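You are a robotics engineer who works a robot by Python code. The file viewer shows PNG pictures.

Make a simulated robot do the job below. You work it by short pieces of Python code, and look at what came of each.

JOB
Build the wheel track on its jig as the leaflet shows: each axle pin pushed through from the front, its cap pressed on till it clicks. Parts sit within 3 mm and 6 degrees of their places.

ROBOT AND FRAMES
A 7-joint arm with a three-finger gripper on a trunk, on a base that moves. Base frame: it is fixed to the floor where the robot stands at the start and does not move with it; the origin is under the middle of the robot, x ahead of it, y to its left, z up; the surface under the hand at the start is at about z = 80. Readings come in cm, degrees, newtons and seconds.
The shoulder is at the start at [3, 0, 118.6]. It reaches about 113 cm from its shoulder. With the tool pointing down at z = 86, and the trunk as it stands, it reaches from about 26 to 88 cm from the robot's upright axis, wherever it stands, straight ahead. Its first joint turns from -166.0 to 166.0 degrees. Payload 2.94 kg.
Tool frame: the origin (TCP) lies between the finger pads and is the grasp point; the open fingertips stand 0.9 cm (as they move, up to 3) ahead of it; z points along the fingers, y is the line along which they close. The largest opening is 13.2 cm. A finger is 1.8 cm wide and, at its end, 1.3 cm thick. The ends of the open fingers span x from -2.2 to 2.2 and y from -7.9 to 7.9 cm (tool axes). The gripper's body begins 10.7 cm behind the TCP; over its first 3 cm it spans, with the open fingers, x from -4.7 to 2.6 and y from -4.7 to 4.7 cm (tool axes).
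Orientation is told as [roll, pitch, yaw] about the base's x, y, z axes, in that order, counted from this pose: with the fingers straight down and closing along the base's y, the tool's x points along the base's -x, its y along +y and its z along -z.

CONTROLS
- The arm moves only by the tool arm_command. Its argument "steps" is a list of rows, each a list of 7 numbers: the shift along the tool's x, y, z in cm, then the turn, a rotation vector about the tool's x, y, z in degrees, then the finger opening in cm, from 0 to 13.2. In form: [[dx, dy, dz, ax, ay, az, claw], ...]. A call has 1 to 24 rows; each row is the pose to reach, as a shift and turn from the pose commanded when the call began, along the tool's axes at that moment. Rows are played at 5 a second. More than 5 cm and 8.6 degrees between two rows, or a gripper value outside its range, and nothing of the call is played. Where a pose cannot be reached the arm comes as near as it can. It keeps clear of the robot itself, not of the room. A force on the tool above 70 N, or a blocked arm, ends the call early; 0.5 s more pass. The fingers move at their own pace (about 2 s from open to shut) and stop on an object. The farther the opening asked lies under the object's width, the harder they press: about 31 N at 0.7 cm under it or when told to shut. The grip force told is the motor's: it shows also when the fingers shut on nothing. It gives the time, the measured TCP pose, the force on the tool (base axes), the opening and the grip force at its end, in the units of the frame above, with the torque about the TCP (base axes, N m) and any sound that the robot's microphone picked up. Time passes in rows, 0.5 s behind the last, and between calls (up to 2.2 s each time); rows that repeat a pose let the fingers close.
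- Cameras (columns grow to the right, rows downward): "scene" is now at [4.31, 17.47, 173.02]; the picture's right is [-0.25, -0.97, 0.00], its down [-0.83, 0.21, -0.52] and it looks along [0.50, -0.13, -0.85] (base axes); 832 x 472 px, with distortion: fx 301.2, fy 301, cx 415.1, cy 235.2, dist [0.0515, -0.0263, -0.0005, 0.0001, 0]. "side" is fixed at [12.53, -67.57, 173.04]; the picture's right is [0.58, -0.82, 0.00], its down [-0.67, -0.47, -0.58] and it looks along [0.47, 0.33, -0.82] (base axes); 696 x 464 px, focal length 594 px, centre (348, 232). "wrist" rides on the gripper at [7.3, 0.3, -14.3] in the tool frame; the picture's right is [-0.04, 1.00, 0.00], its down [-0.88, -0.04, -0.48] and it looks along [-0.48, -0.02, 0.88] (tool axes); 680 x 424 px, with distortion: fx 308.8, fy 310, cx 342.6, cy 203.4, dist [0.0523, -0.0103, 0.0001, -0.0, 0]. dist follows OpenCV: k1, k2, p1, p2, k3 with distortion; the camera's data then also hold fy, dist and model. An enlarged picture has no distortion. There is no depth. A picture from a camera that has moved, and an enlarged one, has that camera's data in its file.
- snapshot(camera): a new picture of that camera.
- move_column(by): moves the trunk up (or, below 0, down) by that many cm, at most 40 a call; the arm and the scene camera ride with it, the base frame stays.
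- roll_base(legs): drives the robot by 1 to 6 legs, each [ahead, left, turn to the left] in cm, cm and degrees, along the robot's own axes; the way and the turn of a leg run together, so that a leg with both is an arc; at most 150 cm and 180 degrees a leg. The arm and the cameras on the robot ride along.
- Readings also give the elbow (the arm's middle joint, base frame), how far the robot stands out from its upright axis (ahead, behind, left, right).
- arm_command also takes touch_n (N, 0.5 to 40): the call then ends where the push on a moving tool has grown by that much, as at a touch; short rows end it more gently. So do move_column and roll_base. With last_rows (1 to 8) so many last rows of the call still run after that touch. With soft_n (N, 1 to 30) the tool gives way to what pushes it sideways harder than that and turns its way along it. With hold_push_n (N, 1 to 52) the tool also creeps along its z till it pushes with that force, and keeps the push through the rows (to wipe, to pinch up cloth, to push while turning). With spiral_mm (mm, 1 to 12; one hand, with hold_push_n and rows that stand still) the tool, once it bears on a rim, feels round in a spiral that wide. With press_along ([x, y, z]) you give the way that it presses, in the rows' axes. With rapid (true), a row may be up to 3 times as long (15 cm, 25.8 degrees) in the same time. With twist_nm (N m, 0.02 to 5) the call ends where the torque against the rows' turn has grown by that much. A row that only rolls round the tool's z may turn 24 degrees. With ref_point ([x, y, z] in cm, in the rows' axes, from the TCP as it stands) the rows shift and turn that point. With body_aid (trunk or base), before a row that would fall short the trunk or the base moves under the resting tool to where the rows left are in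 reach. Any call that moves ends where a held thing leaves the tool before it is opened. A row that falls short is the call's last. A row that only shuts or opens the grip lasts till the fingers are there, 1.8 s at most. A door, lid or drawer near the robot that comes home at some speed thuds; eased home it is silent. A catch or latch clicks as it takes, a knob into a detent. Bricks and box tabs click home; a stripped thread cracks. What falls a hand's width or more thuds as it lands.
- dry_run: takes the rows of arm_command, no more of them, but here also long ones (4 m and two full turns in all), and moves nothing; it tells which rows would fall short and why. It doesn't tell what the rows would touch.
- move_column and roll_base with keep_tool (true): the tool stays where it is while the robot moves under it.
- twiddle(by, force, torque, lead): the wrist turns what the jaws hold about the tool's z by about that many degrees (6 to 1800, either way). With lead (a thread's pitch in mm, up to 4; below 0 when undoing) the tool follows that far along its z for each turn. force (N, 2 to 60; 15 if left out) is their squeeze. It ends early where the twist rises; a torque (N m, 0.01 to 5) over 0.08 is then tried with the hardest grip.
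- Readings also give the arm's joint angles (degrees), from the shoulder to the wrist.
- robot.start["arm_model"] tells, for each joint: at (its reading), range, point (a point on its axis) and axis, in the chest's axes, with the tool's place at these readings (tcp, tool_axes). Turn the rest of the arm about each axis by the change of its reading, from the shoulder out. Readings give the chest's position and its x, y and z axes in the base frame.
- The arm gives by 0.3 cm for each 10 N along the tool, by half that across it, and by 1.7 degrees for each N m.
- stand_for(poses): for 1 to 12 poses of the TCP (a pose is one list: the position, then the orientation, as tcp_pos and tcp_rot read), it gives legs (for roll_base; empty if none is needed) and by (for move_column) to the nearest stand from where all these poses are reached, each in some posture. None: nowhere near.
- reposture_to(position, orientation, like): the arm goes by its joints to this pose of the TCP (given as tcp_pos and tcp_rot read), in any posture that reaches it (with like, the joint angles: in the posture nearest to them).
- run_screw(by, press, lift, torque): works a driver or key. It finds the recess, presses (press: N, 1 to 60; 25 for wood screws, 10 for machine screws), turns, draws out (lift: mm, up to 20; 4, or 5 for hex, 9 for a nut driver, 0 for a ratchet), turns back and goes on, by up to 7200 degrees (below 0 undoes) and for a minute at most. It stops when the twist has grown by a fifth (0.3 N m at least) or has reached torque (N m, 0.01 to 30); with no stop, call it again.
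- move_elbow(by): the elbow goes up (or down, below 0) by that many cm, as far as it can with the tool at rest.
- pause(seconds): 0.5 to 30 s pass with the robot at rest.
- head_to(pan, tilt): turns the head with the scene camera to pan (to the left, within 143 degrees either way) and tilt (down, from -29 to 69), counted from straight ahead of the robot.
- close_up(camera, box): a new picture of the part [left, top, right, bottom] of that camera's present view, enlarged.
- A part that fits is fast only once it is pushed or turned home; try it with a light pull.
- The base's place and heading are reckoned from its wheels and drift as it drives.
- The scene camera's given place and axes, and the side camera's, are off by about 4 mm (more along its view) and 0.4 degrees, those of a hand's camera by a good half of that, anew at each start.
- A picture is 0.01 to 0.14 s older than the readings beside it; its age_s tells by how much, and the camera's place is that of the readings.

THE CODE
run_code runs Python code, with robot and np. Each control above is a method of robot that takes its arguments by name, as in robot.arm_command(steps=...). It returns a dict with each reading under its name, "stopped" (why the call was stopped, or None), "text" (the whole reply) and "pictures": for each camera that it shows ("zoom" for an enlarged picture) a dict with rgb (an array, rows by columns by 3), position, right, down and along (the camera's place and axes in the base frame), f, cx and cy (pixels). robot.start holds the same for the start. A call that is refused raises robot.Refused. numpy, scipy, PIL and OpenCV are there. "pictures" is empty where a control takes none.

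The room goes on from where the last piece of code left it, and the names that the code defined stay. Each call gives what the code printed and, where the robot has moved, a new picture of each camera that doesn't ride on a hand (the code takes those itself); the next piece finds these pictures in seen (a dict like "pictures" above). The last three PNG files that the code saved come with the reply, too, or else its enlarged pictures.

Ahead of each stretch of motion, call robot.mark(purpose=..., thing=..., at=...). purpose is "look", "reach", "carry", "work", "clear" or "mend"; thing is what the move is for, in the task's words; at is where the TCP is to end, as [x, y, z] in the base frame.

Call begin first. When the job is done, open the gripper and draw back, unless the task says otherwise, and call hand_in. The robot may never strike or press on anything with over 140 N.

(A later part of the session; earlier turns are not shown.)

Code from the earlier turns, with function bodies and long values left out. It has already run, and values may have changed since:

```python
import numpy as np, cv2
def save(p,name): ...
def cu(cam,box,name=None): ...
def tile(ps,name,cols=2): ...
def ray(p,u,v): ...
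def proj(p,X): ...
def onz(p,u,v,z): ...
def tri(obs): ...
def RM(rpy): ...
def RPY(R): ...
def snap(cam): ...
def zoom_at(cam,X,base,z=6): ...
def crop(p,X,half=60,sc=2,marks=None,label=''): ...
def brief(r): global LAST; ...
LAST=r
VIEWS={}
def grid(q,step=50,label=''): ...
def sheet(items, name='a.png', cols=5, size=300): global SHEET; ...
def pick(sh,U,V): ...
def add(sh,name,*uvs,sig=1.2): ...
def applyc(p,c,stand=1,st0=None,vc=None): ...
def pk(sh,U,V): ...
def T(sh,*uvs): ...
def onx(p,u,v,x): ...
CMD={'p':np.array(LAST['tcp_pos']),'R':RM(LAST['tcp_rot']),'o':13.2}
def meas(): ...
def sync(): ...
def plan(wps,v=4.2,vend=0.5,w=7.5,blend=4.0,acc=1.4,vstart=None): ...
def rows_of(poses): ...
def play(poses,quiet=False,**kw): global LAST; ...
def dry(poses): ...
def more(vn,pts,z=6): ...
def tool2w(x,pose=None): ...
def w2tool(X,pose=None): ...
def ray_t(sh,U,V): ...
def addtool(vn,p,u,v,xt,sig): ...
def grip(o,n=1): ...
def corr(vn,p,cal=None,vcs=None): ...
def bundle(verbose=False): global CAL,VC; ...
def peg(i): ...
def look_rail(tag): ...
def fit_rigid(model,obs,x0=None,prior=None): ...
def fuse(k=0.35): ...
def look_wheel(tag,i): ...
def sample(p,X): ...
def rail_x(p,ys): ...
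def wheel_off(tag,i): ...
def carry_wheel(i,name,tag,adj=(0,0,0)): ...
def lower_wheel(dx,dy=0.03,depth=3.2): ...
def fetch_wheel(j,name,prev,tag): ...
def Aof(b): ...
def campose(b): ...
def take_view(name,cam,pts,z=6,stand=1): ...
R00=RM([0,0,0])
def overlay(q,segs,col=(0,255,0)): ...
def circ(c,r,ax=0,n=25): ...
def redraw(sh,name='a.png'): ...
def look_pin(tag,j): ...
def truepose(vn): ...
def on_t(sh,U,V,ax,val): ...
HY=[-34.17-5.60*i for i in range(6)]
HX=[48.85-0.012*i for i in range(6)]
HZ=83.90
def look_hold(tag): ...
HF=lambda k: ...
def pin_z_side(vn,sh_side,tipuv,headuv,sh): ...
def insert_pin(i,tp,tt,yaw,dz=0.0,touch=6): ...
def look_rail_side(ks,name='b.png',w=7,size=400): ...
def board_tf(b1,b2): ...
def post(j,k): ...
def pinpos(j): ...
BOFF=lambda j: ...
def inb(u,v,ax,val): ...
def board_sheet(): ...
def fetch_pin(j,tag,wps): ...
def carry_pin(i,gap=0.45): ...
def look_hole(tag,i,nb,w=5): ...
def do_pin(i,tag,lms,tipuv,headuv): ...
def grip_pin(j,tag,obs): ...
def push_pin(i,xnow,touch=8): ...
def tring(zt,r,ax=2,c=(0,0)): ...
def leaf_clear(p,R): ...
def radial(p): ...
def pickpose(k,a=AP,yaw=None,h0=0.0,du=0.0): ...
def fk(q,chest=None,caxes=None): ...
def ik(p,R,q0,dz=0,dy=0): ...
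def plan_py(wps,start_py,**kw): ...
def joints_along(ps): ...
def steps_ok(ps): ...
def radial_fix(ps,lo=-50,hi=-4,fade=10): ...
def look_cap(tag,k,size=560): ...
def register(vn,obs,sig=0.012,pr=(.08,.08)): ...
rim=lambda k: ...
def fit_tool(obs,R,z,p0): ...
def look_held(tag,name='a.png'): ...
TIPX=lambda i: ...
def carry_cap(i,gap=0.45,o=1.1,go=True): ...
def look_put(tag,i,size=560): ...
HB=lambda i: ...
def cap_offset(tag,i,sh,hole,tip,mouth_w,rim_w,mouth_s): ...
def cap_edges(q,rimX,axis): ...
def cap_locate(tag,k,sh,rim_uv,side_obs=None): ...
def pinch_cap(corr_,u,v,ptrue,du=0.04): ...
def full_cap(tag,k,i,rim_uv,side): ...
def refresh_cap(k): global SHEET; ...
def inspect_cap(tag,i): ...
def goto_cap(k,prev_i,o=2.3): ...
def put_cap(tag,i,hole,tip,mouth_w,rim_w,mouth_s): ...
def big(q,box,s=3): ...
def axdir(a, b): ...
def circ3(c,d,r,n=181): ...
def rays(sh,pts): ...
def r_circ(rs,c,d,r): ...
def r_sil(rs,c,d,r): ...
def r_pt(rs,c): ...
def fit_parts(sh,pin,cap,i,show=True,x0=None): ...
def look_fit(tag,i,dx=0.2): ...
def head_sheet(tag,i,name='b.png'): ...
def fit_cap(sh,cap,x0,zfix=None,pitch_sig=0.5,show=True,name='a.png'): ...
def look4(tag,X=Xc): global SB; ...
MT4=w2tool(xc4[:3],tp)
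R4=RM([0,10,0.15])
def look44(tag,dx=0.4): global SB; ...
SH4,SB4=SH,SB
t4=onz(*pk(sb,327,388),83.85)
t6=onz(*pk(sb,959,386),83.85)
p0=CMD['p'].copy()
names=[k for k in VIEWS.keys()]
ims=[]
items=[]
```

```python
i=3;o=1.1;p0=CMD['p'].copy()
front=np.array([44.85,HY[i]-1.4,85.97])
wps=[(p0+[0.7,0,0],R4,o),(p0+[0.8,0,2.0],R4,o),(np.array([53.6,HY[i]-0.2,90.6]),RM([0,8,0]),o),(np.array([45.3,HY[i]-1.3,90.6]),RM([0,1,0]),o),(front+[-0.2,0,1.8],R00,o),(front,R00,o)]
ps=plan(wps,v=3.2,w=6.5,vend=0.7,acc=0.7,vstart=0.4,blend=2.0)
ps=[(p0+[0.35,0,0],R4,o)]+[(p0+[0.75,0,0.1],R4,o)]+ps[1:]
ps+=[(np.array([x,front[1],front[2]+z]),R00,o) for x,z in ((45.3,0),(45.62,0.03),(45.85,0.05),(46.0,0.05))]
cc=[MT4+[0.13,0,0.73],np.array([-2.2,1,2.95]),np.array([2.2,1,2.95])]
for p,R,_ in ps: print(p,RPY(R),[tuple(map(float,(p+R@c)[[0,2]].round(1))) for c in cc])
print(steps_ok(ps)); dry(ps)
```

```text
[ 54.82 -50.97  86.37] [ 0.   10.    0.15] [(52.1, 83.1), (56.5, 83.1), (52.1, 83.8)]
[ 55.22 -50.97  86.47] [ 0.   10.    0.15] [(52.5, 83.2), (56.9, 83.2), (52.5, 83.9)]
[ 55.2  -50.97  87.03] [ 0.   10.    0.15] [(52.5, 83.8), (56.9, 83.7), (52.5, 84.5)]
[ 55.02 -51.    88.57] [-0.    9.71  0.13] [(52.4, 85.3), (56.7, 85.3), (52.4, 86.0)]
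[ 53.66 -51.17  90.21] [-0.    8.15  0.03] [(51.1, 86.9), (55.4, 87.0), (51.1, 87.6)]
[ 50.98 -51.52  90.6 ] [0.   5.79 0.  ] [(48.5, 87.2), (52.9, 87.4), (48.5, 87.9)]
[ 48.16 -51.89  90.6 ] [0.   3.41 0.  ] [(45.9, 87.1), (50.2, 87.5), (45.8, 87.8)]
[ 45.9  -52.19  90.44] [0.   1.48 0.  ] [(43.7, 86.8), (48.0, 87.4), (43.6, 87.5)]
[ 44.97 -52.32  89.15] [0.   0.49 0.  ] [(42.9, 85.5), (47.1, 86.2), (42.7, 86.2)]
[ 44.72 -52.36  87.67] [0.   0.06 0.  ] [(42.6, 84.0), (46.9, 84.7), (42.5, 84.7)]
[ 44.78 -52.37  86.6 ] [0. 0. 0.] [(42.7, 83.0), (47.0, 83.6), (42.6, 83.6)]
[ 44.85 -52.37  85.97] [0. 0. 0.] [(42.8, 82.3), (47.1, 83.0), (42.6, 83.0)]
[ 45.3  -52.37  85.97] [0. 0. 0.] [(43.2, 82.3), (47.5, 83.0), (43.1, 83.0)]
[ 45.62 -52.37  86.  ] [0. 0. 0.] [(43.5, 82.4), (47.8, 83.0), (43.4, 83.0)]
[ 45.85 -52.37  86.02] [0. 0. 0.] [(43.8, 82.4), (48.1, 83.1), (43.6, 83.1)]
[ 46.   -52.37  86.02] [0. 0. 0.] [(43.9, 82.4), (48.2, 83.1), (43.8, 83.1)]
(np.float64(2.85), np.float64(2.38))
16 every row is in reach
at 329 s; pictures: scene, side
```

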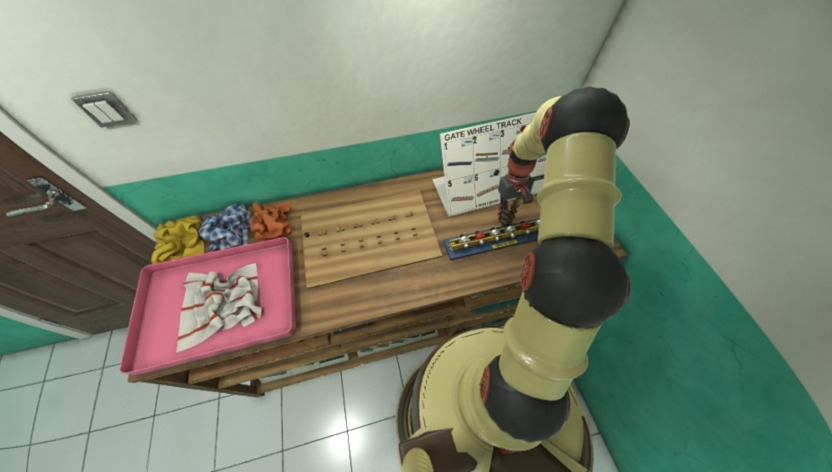

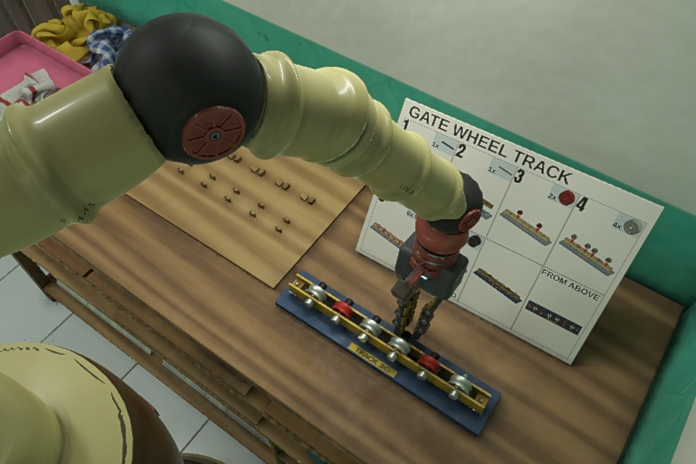

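```python
robot.mark(purpose='mend',thing='axle pin',at=[HX[3]-3.14,HY[3]-1.4,86.0])
r=play(ps)
take_view('cf4d','scene',{'p4':HF(3)})
sh=sheet([('cf4d','p4',HF(3),8),('cf4b','p4',HF(3),8)],'a.png',cols=2,size=500)
```

```text
t 332.5 pos [45.76, -52.23, 85.93] rot [0.1, 0.1, -0.1] F [-2.1, -0.3, 0.2] T [0.02, 0.05, 0.04] op 1.49 gf 15.0 | None ["joints allow a turn about the tool's z of: [200.0, -130.0]"]
   n 16 err [-0.24  0.14 -0.09] [ 0.1  0.1 -0.1] J [35.0, 18.0, 42.7, 91.2, 0.4, 28.1, -35.1]
at 332 s; pictures: scene, side, a.png
```

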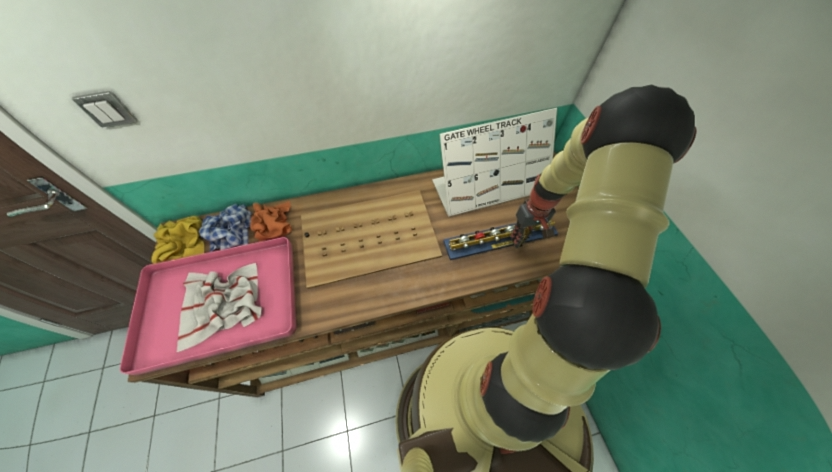

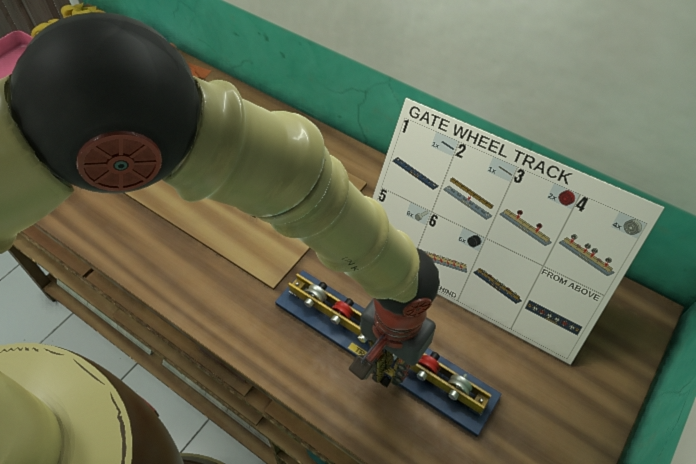

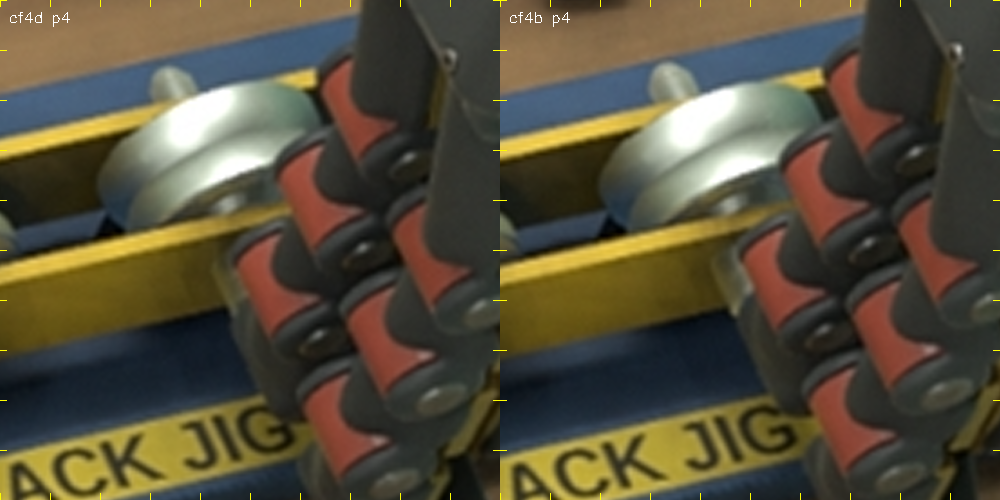

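```python
p0=CMD['p'].copy(); o=1.1
pre=np.array([55.30,-50.955,86.40])
wps=[(p0+[-0.9,0,0.1],R00,o),(p0+[-1.1,0,2.4],R00,o),(np.array([45.6,-52.2,90.6]),RM([0,1,0]),o),(np.array([54.6,-51.1,90.6]),RM([0,9,0]),o),(pre+[0.75,0,1.6],R4,o),(pre+[0.55,0,0],R4,o),(pre,R4,o)]
ps=plan(wps,v=3.3,w=6.5,vend=0.22,acc=0.7,vstart=0.6,blend=2.0)
for p,R,_ in ps: print(p,RPY(R),[tuple(map(float,(p+R@c)[[0,2]].round(1))) for c in cc])
robot.mark(purpose='carry',thing='cap',at=list(pre))
r=play(ps)
SH=look44('4g')
```

```text
[ 45.46 -52.37  86.08] [0. 0. 0.] [(43.4, 82.4), (47.7, 83.1), (43.3, 83.1)]
[ 45.03 -52.37  86.94] [0. 0. 0.] [(43.0, 83.3), (47.2, 84.0), (42.8, 84.0)]
[ 45.06 -52.34  88.72] [0.   0.21 0.  ] [(43.0, 85.1), (47.2, 85.8), (42.8, 85.8)]
[ 46.14 -52.14  90.51] [0.   1.47 0.  ] [(44.0, 86.9), (48.3, 87.5), (43.9, 87.6)]
[ 49.05 -51.78  90.6 ] [0.   4.07 0.  ] [(46.7, 87.1), (51.0, 87.5), (46.6, 87.8)]
[ 51.9  -51.43  90.6 ] [0.  6.6 0. ] [(49.4, 87.2), (53.7, 87.4), (49.4, 87.9)]
[ 54.18 -51.15  90.39] [-0.    8.6   0.01] [(51.6, 87.1), (55.9, 87.1), (51.6, 87.8)]
[ 55.42 -51.02  89.14] [-0.    9.56  0.08] [(52.8, 85.9), (57.1, 85.9), (52.8, 86.6)]
[ 55.96 -50.96  87.76] [-0.    9.97  0.14] [(53.3, 84.5), (57.6, 84.5), (53.3, 85.2)]
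[ 55.89 -50.95  86.69] [ 0.   10.    0.15] [(53.2, 83.5), (57.5, 83.4), (53.2, 84.2)]
[ 55.5  -50.95  86.4 ] [ 0.   10.    0.15] [(52.8, 83.2), (57.2, 83.1), (52.8, 83.9)]
[ 55.3  -50.95  86.4 ] [ 0.   10.    0.15] [(52.6, 83.2), (57.0, 83.1), (52.6, 83.9)]
t 335.1 pos [55.1, -50.94, 86.36] rot [0.2, 9.9, -0.2] F [0.1, -0.2, 0.6] T [-0.04, -0.01, 0.01] op 1.49 gf 15.0 | None ["joints allow a turn about the tool's z of: [190.0, -150.0]"]
   n 12 err [-0.2   0.02 -0.04] [ 0.2  -0.1  -0.38] J [26.7, 31.9, 34.3, 75.5, -5.8, 47.0, -22.2]
cam pose [ 55.23 -50.85  86.4 ] [ 0.02  9.79 -0.16]
at 335 s; pictures: scene, side, b.png, a.png
```

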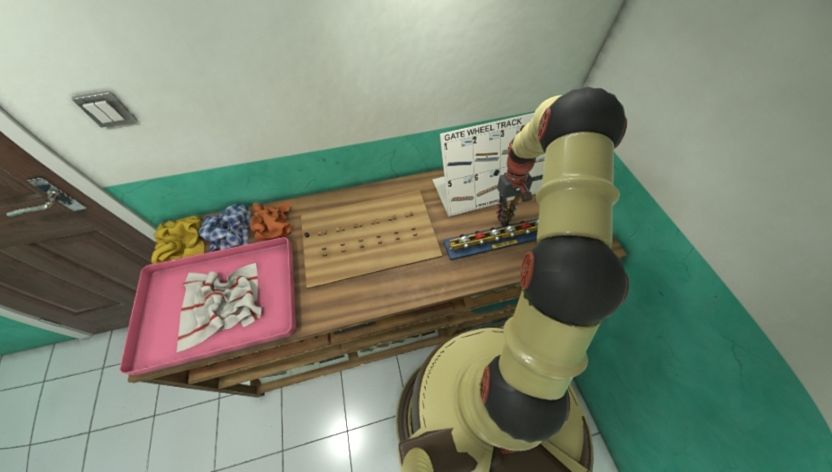

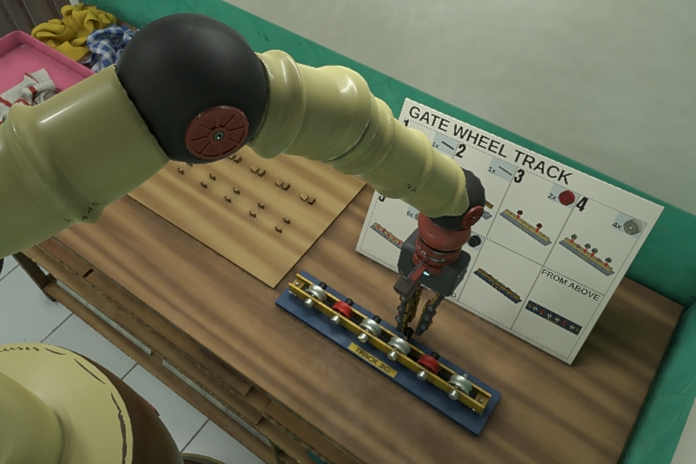

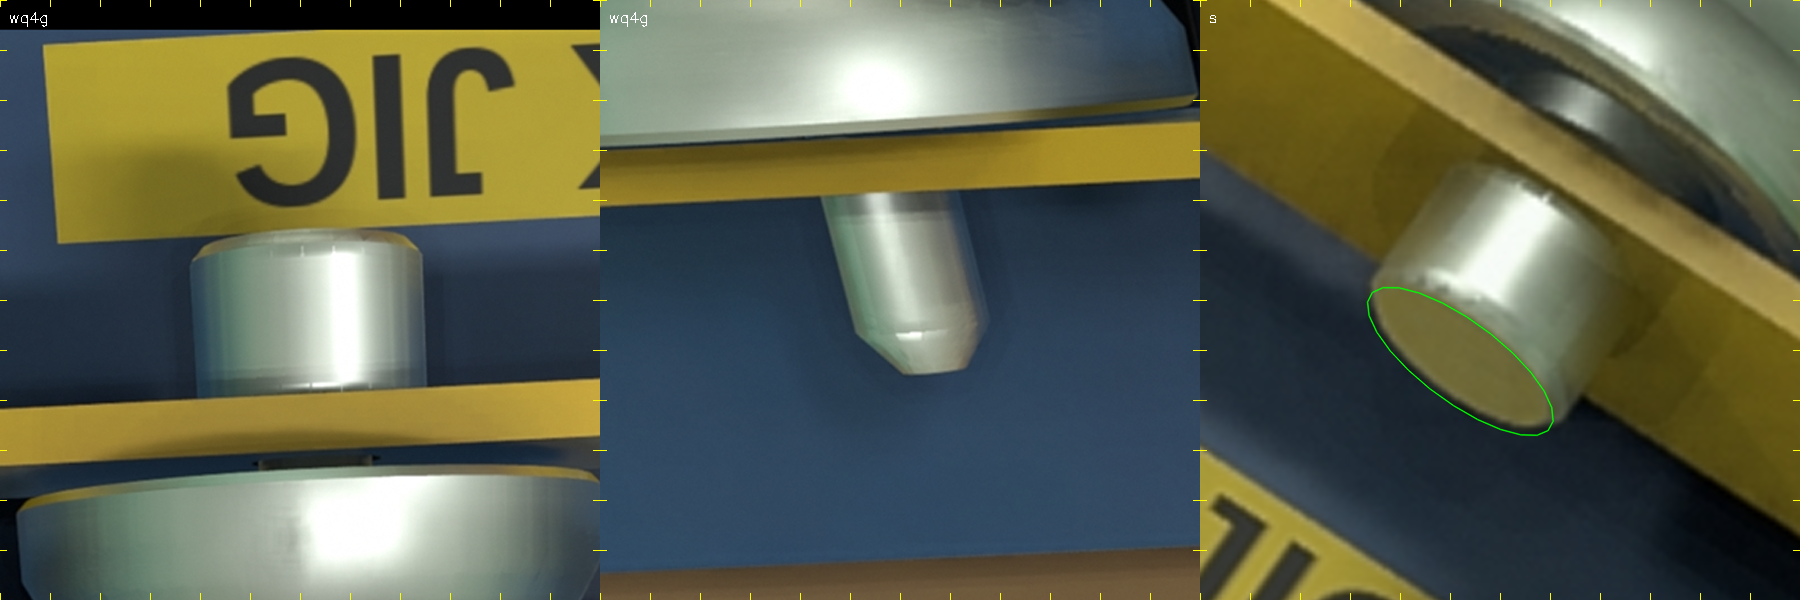

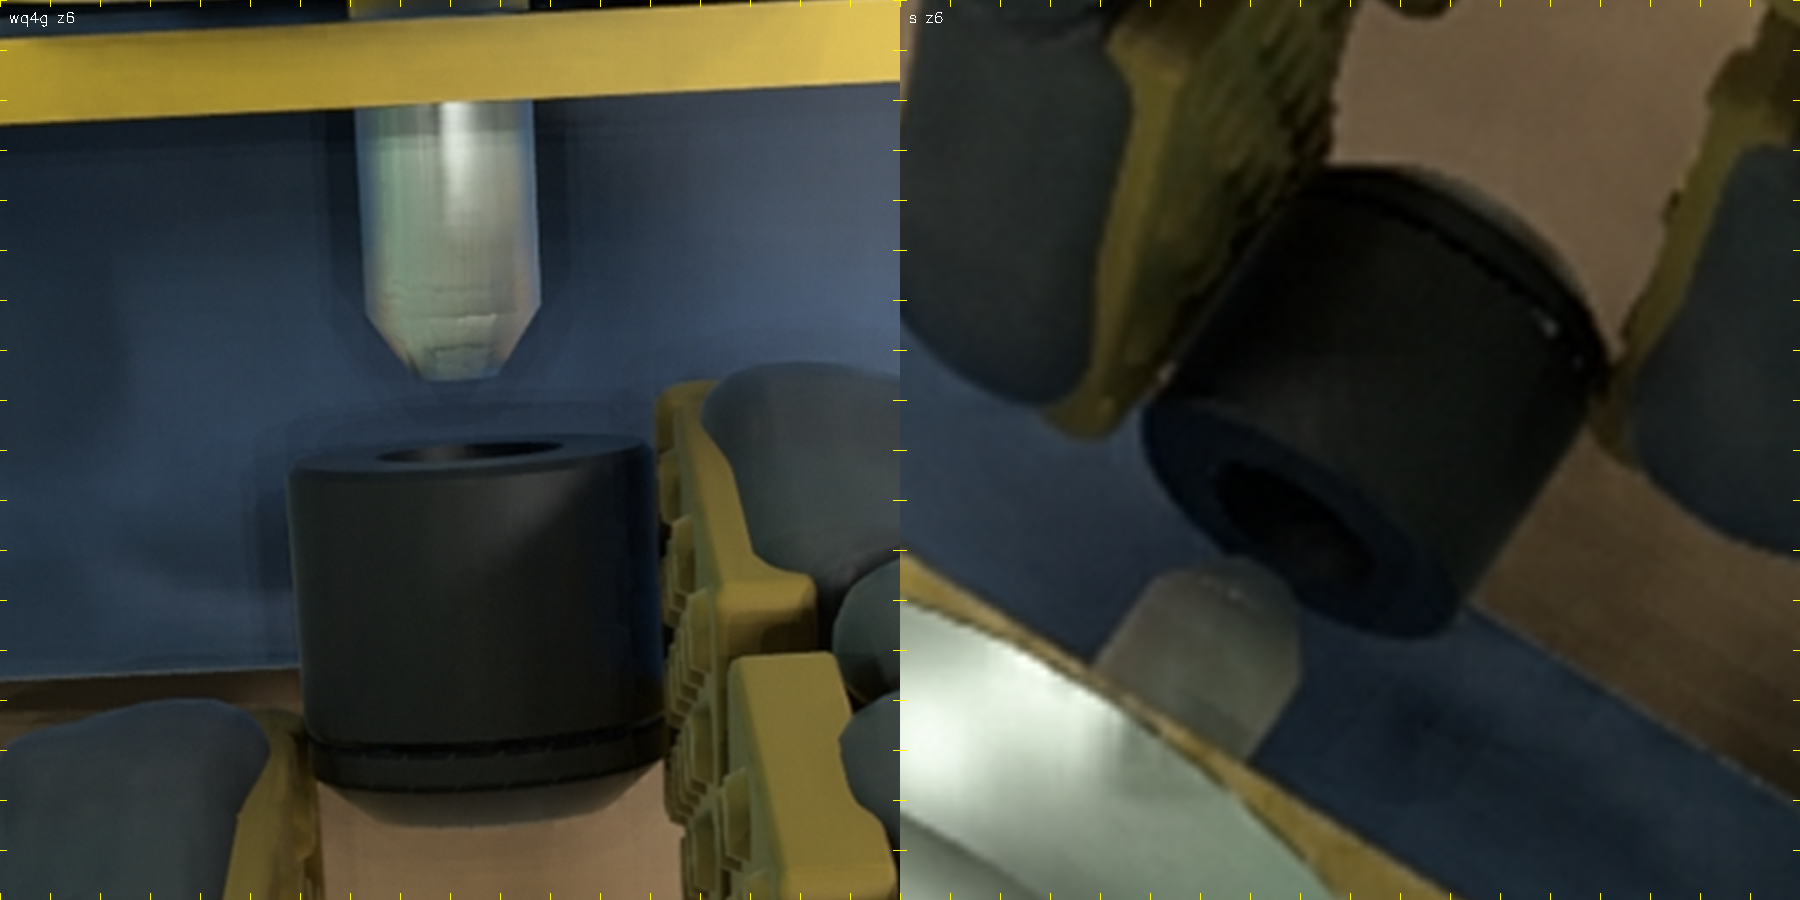

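```python
tp=register('wq4g',[(t4,(SH,458,375)),(t6,(SB,936,370))],sig=0.005,pr=(.1,.07)); print(tp[0],RPY(tp[1]),tp[0]-CMD['p'],'mouth by model',tool2w(MT4,tp))
pin0={'sil':[(349,130),(358,295),(526,125),(533,290),(1100,658),(1145,592),(1255,755),(1293,697)],'tip':[(451,374)],'flat':[(1237,558),(1262,567)],'sh':[(359,310),(534,302),(1153,582),(1299,680)]}
cap0={'sil':[(293,530),(308,750),(657,500),(1172,352),(1250,235),(1482,575),(1590,405)],'c':[(472,485)],'mouth':[(473,507),(1152,410),(1174,465),(1234,537),(1324,593),(1414,610),(1458,600)],'bore':[(1222,457),(1250,431),(1382,537),(1344,556),(1324,459)],'groove':[(380,780),(490,778),(600,767),(1393,180),(1493,235),(1563,300)]}
def shifted(d,w,s): return {k:[(u+w[0],v+w[1]) if u<900 else (u+s[0],v+s[1]) for u,v in L] for k,L in d.items()}
xf=fit_parts(SH,shifted(pin0,(7,1),(1,0)),shifted(cap0,(-2,-33),(-9,28)),3)
print(xf[5:8]-CMD['p'])
```

```text
reg [-0.1  -0.05  0.02 -0.    0.   -0.01] res [0. 0.]
[ 55.13 -50.9   86.42] [ 0.02  9.8  -0.18] [-0.17  0.06  0.02] mouth by model [ 52.71 -50.94  83.88]
tip [ 52.4  -50.98  83.84] pitch,yaw [0.15 0.26] | mouth [ 52.78 -50.92  83.65] pitch,yaw [5.88 0.55] | dims [0.35 0.27 0.74 0.41 0.17 1.15] rms 2.17
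mouth-tip [0.376, 0.053, -0.192]
[-2.52  0.03 -2.75]
at 335 s; pictures: a.png
```

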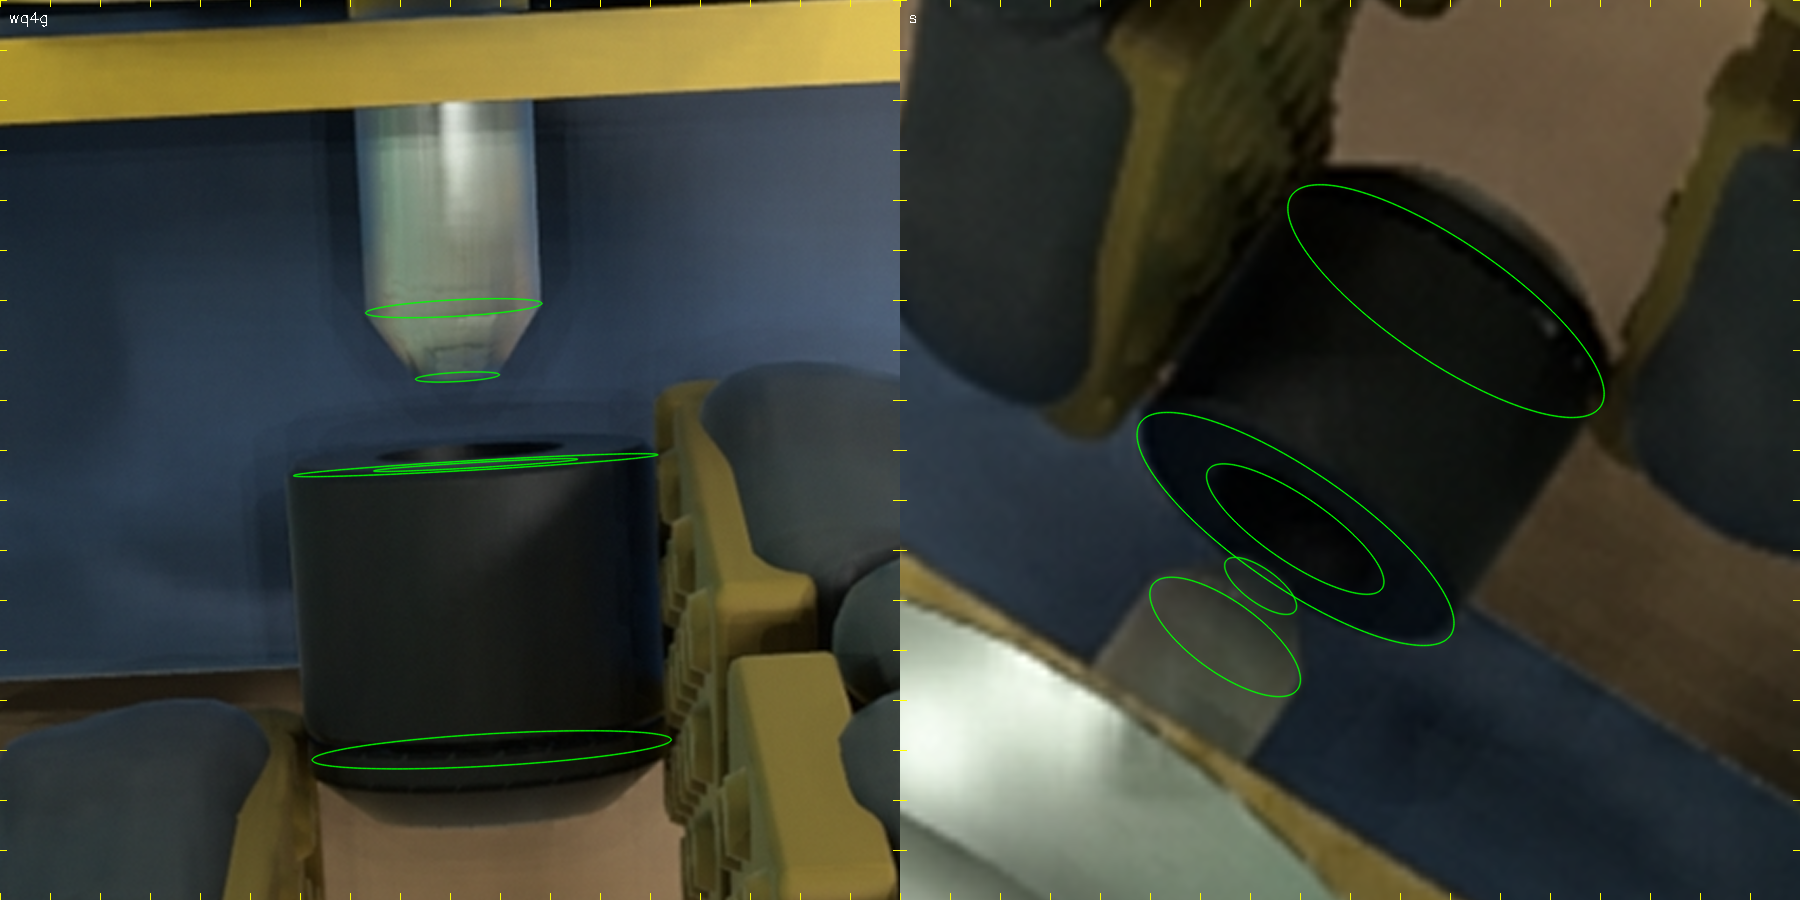

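```python
x0=np.array([52.4,-50.98,83.85,0,0,52.70,-50.94,83.9,0,1,.35,.27,.74,.37,.16,1.06])
xf=fit_parts(SH,shifted(pin0,(7,1),(1,0)),shifted(cap0,(-2,-33),(-9,28)),3,x0=x0,show=False)
print(xf[5:8]-CMD['p'])
print('mouth centre by two rays',T(SH,(470,452),(1296,520)),'4b:',T(SH4,(472,485),(1305,492)))
```

```text
tip [ 52.4  -50.98  83.84] pitch,yaw [0.17 0.26] | mouth [ 52.7  -50.95  83.89] pitch,yaw [0.65 0.9 ] | dims [0.35 0.27 0.74 0.38 0.17 1.06] rms 0.92
mouth-tip [0.299, 0.031, 0.046]
[-2.6   0.01 -2.51]
mouth centre by two rays (array([ 52.7 , -50.95,  83.9 ]), [0.01, 0.01]) 4b: (array([ 52.83, -50.91,  83.89]), [0.0, 0.0])
at 335 s; pictures: none, as the robot has not moved
```

```python
p0=CMD['p'].copy()
robot.mark(purpose='work',thing='cap',at=list(p0+[-1.2,0,0]))
r=play([(p0+[-x,-0.02,0.025],R4,1.1) for x in (0.17,0.35,0.52,0.68)])
SH=look44('4h')
```

```text
t 336.4 pos [54.49, -50.99, 86.32] rot [0.2, 9.9, -0.2] F [-0.5, 0.4, 1.2] T [0.03, -0.01, -0.01] op 1.49 gf 15.1 | None ["joints allow a turn about the tool's z of: [190.0, -150.0]"]
   n 4 err [-0.13 -0.02 -0.11] [ 0.2  -0.1  -0.38] J [27.1, 31.3, 34.7, 76.4, -5.9, 46.5, -22.4]
cam pose [ 54.57 -50.83  86.35] [ 0.13  9.92 -0.16]
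at 337 s; pictures: scene, side, b.png, a.png
```

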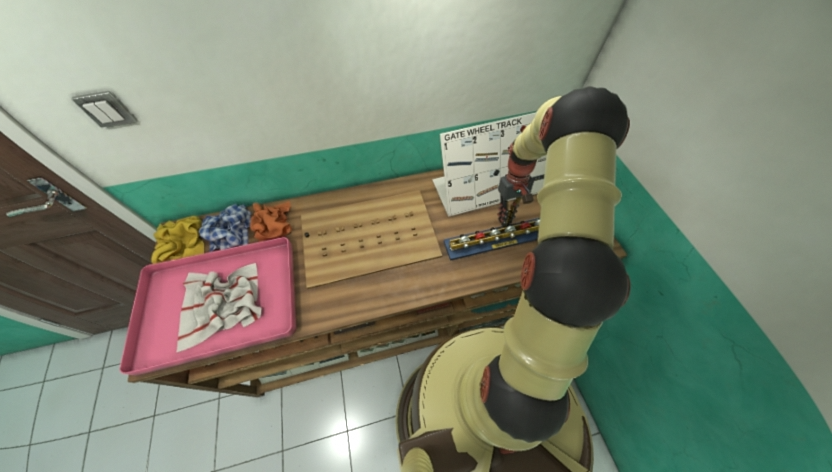

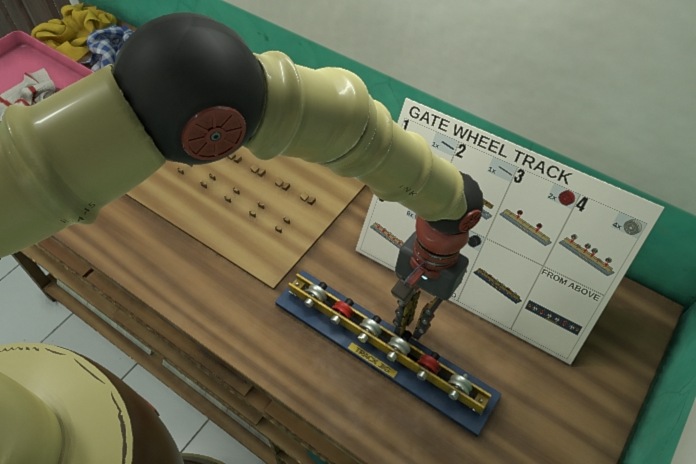

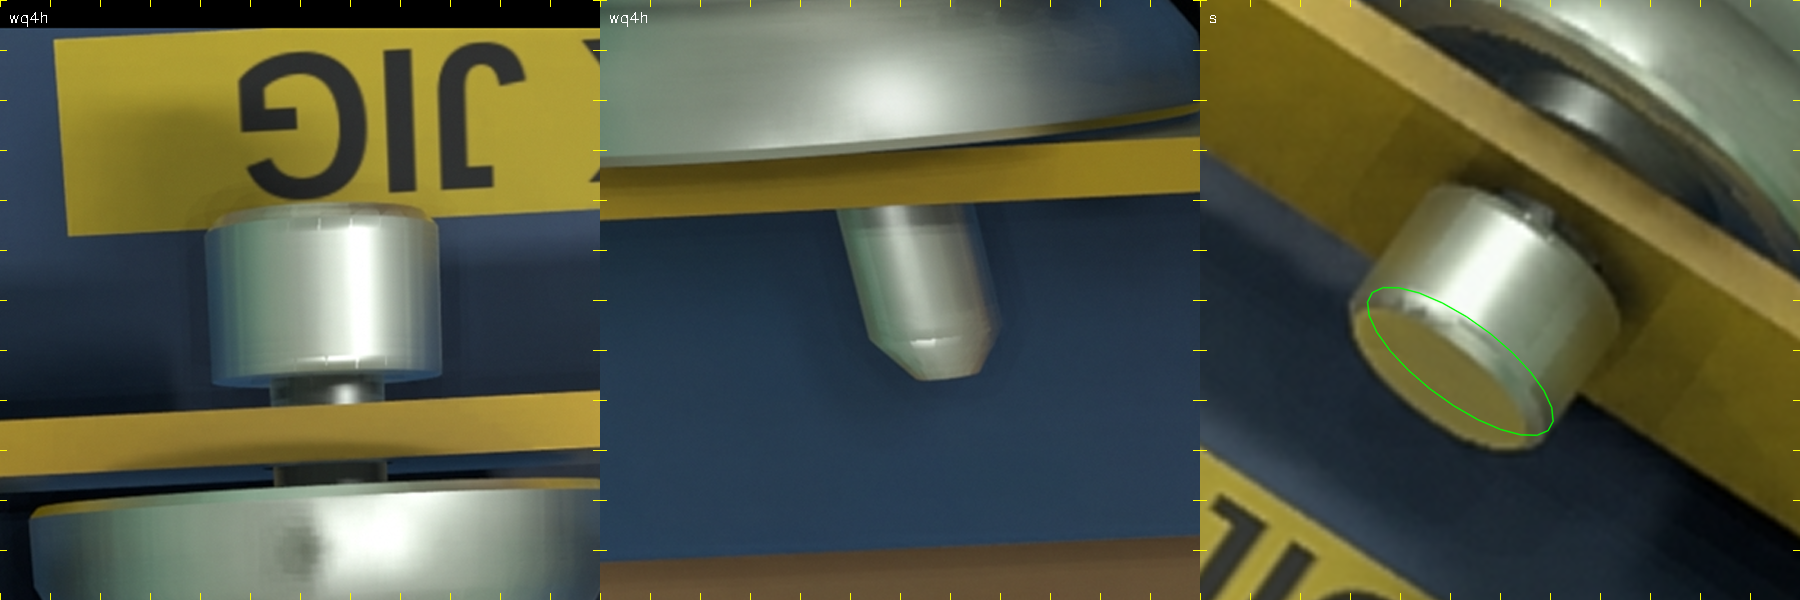

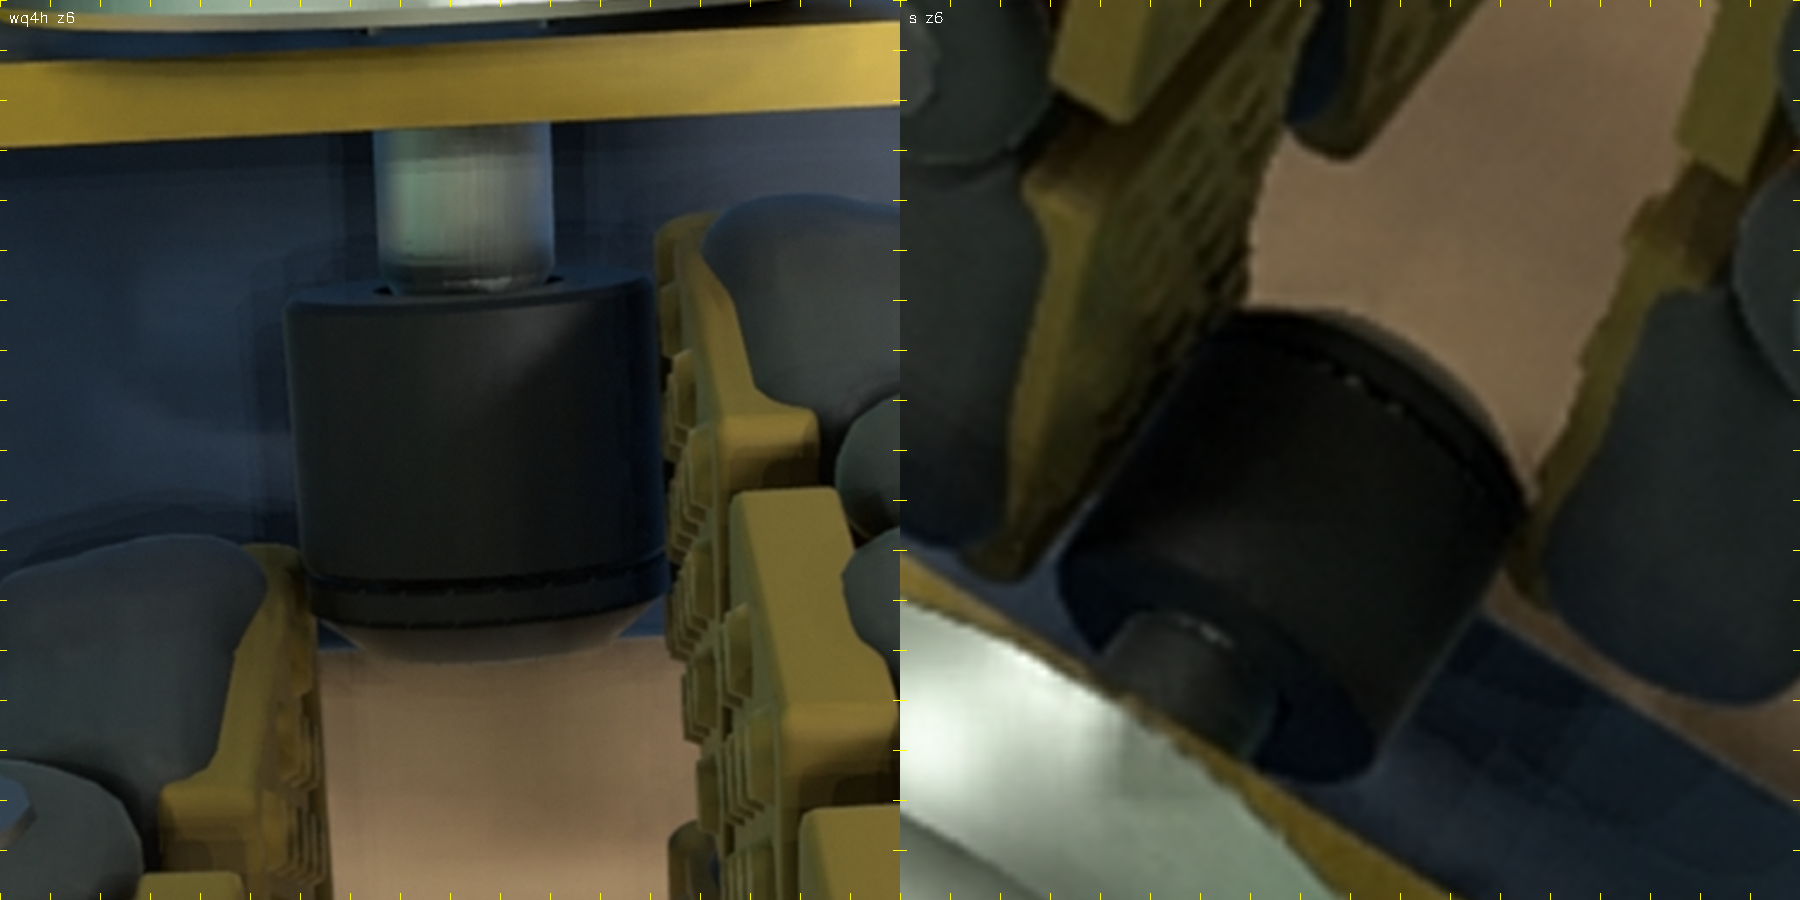

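```python
tp=register('wq4h',[(t6,(SB,949,375)),(np.array([HX[3]+2.49,HY[3],84.69]),(SH,462,124))],sig=0.02,pr=(.1,.07)); print(tp[0],RPY(tp[1]),tp[0]-CMD['p'],'mouth by model',tool2w(MT4,tp))
tp=register('wq4h',[(t6,(SB,949,375))],sig=0.005,pr=(.1,.07)); print(tp[0],RPY(tp[1]),tp[0]-CMD['p'],'mouth by model',tool2w(MT4,tp))
print('mouth',T(SH,(470,286),(1215,663)),'shoulder',T(SH,(466,271),(1202,671)))
# brightened big crops
X=np.array([TIPX(3)-0.4,HY[3],HZ])
sh=sheet([('wq4h','z6',X,2.0),('s','z6',X,2.0)],'a.png',cols=2,size=800)
for q in sh[:-1]: q['rgb']=(255*(q['rgb']/255.)**0.5).astype(np.uint8)
redraw(sh)
```

```text
reg [-0.14 -0.12  0.02 -0.    0.   -0.01] res [0. 0.]
[ 54.43 -50.95  86.36] [ 0.12  9.93 -0.17] [-0.19  0.02 -0.06] mouth by model [ 52.01 -50.99  83.83]
reg [-0.15 -0.1   0.05 -0.01  0.   -0.01] res [0.]
[ 54.43 -50.94  86.39] [ 0.12  9.93 -0.17] [-0.19  0.04 -0.03] mouth by model [ 52.01 -50.97  83.86]
mouth (array([ 52.02, -50.98,  83.8 ]), [0.02, 0.02]) shoulder (array([ 51.95, -50.98,  83.86]), [0.01, 0.01])
at 337 s; pictures: a.png
```

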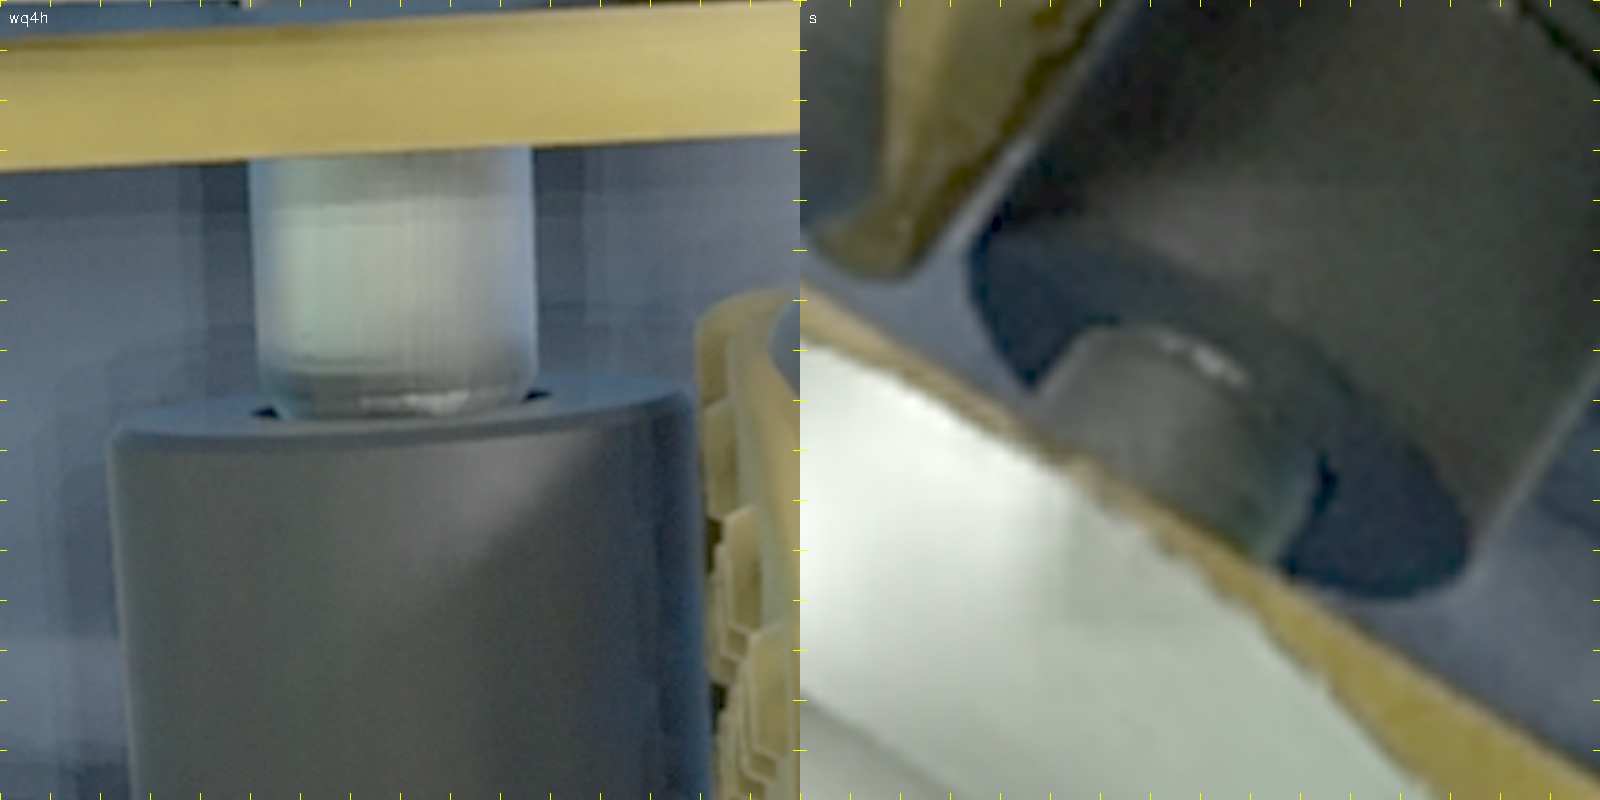

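```python
print([l for l in LAST['text'].split('\n') if l.startswith(('trunk','chest'))])
Lc=np.array([47.4,-52.6,81.25]); E=np.array([54.0,-55,81.25])
more('wq4h',{'lab':Lc,'edge':E},z=5); more('s',{'lab':Lc,'edge':E},z=6)
sh=sheet([('wq4h','lab',Lc,4),('s','lab',Lc,4),('wq4h','edge',E,4),('s','edge',E,4)],'a.png',cols=2,size=600)
```

```text
['trunk travel left (down, up): [-25.2, 28.8]', 'chest position: [0.66, -22.83, 118.83]', 'chest axes: [[1.0, 0.0015, -0.005], [-0.0015, 1.0, 0.0014], [0.005, -0.0014, 1.0]]']
at 337 s; pictures: a.png
```

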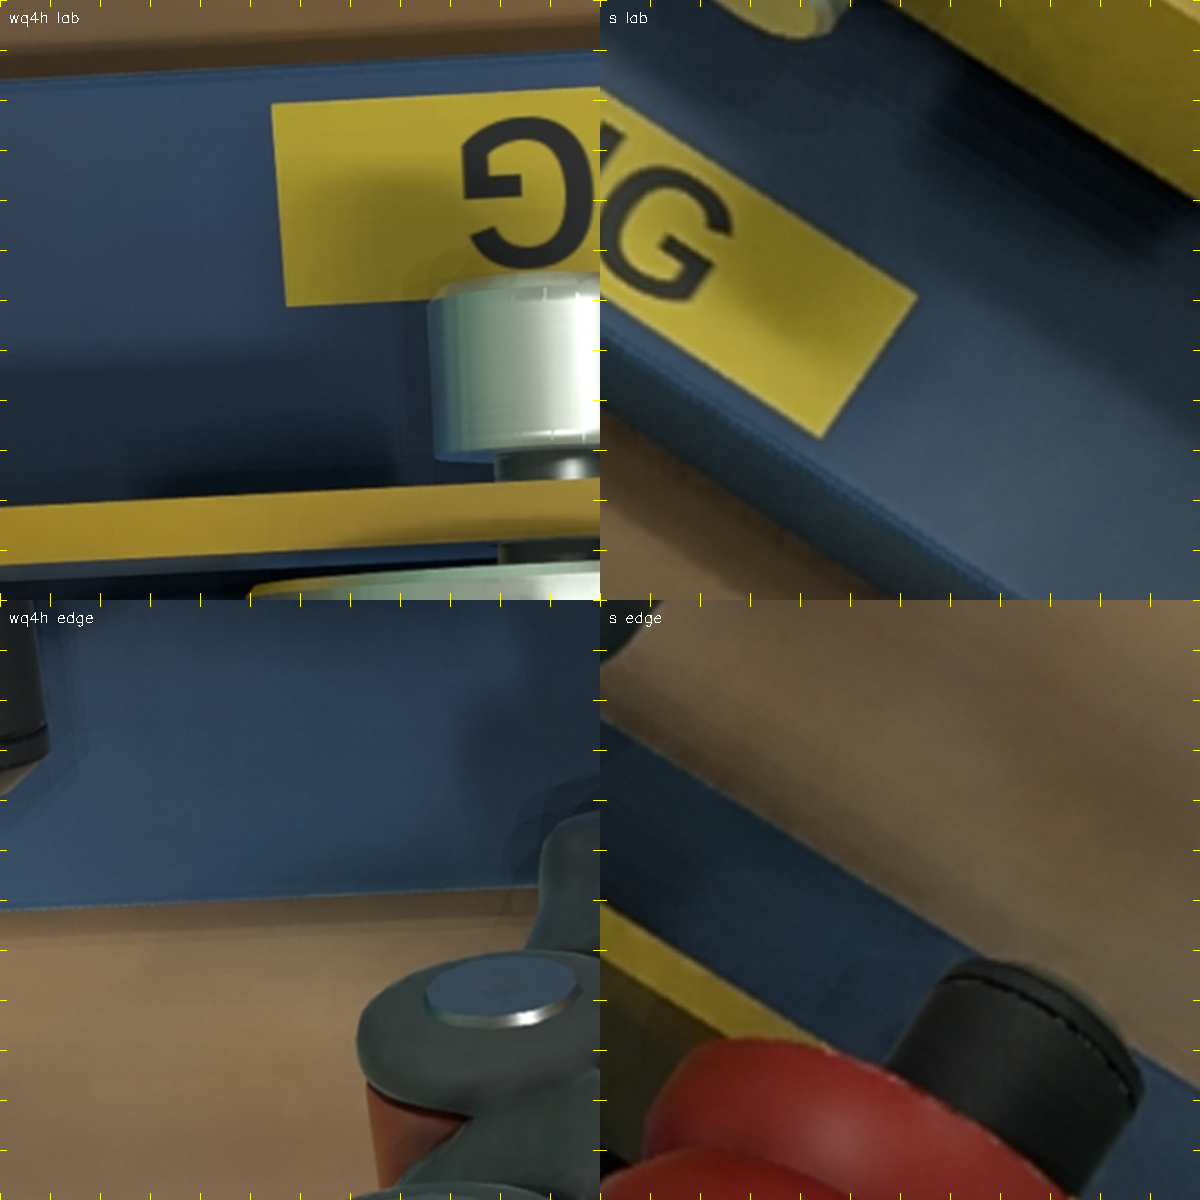

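```python
a=T(sh,(286,306),(917,296)); b=T(sh,(272,104),(821,438)); print(a,b)
zp=(a[0][2]+b[0][2])/2
print(onz(*pk(sh,300,897),zp),onz(*pk(sh,800,847),zp))
for g in (30,34,37.3):
    R=RM([0,g,0.5]); M=np.array([52.5,-50.97,zp+.74]); tcp=M-R@np.array([1.80,0,3.6]); print(g,tcp,'low corner',tcp+R@[-2.2,1,2.95],'leaf',leaf_clear(tcp,R))
dry([(tcp,R,2.0)])
```

```text
(array([ 47.45, -52.69,  81.37]), [0.0, 0.0]) (array([ 46.25, -52.69,  81.35]), [0.01, 0.01])
[ 53.96 -54.98  81.36] [ 53.9  -54.27  81.36]
30 [ 55.86 -50.94  84.32] low corner [ 56.28 -49.94  80.66] leaf 4.65
34 [ 56.01 -50.94  84.08] low corner [ 56.17 -49.94  80.4 ] leaf 2.92
37.3 [ 56.11 -50.94  83.87] low corner [ 56.07 -49.94  80.19] leaf 1.19
1 every row is in reach
at 337 s; pictures: scene, side
```

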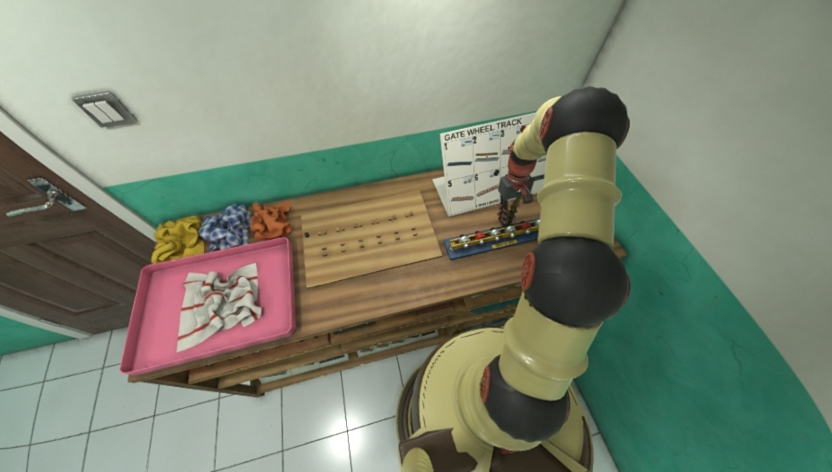

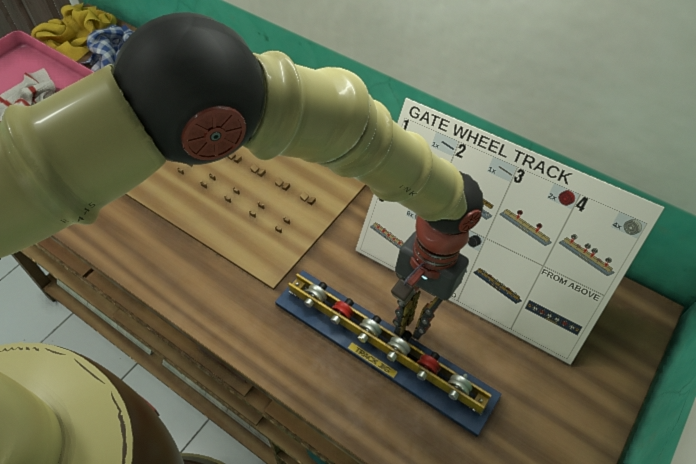

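```python
p0=CMD['p'].copy()
zc=82.08+2.50
robot.mark(purpose='mend',thing='cap',at=[p0[0]+0.45,p0[1],zc])
ps=[(p0+[0.3,0,0],R4,1.1),(p0+[0.5,0,-0.2],R4,1.1),(p0+[0.48,0,-0.75],R4,1.1),(p0+[0.46,0,-1.25],R4,1.1)]+[(np.array([p0[0]+0.45,p0[1],z]),R4,1.1) for z in (zc+0.3,zc+0.12,zc-0.02)]
r=play(ps,touch_n=3)
Xc=np.array([53.1,-50.97,82.08])
SH=look4('r4',Xc)
```

```text
t 338.4 pos [54.8, -50.84, 84.62] rot [0.2, 10.0, -0.1] F [-0.4, -0.5, 2.0] T [-0.02, 0.11, -0.01] op 1.49 gf 15.0 | None ["joints allow a turn about the tool's z of: [190.0, -150.0]"]
   n 7 err [-0.27  0.13  0.06] [ 0.2   0.   -0.28] J [26.8, 33.4, 34.8, 75.0, -6.1, 45.7, -22.0]
cam pose [ 55.03 -50.87  84.57] [-0.05 10.08 -0.17]
at 338 s; pictures: scene, side, b.png, a.png
```

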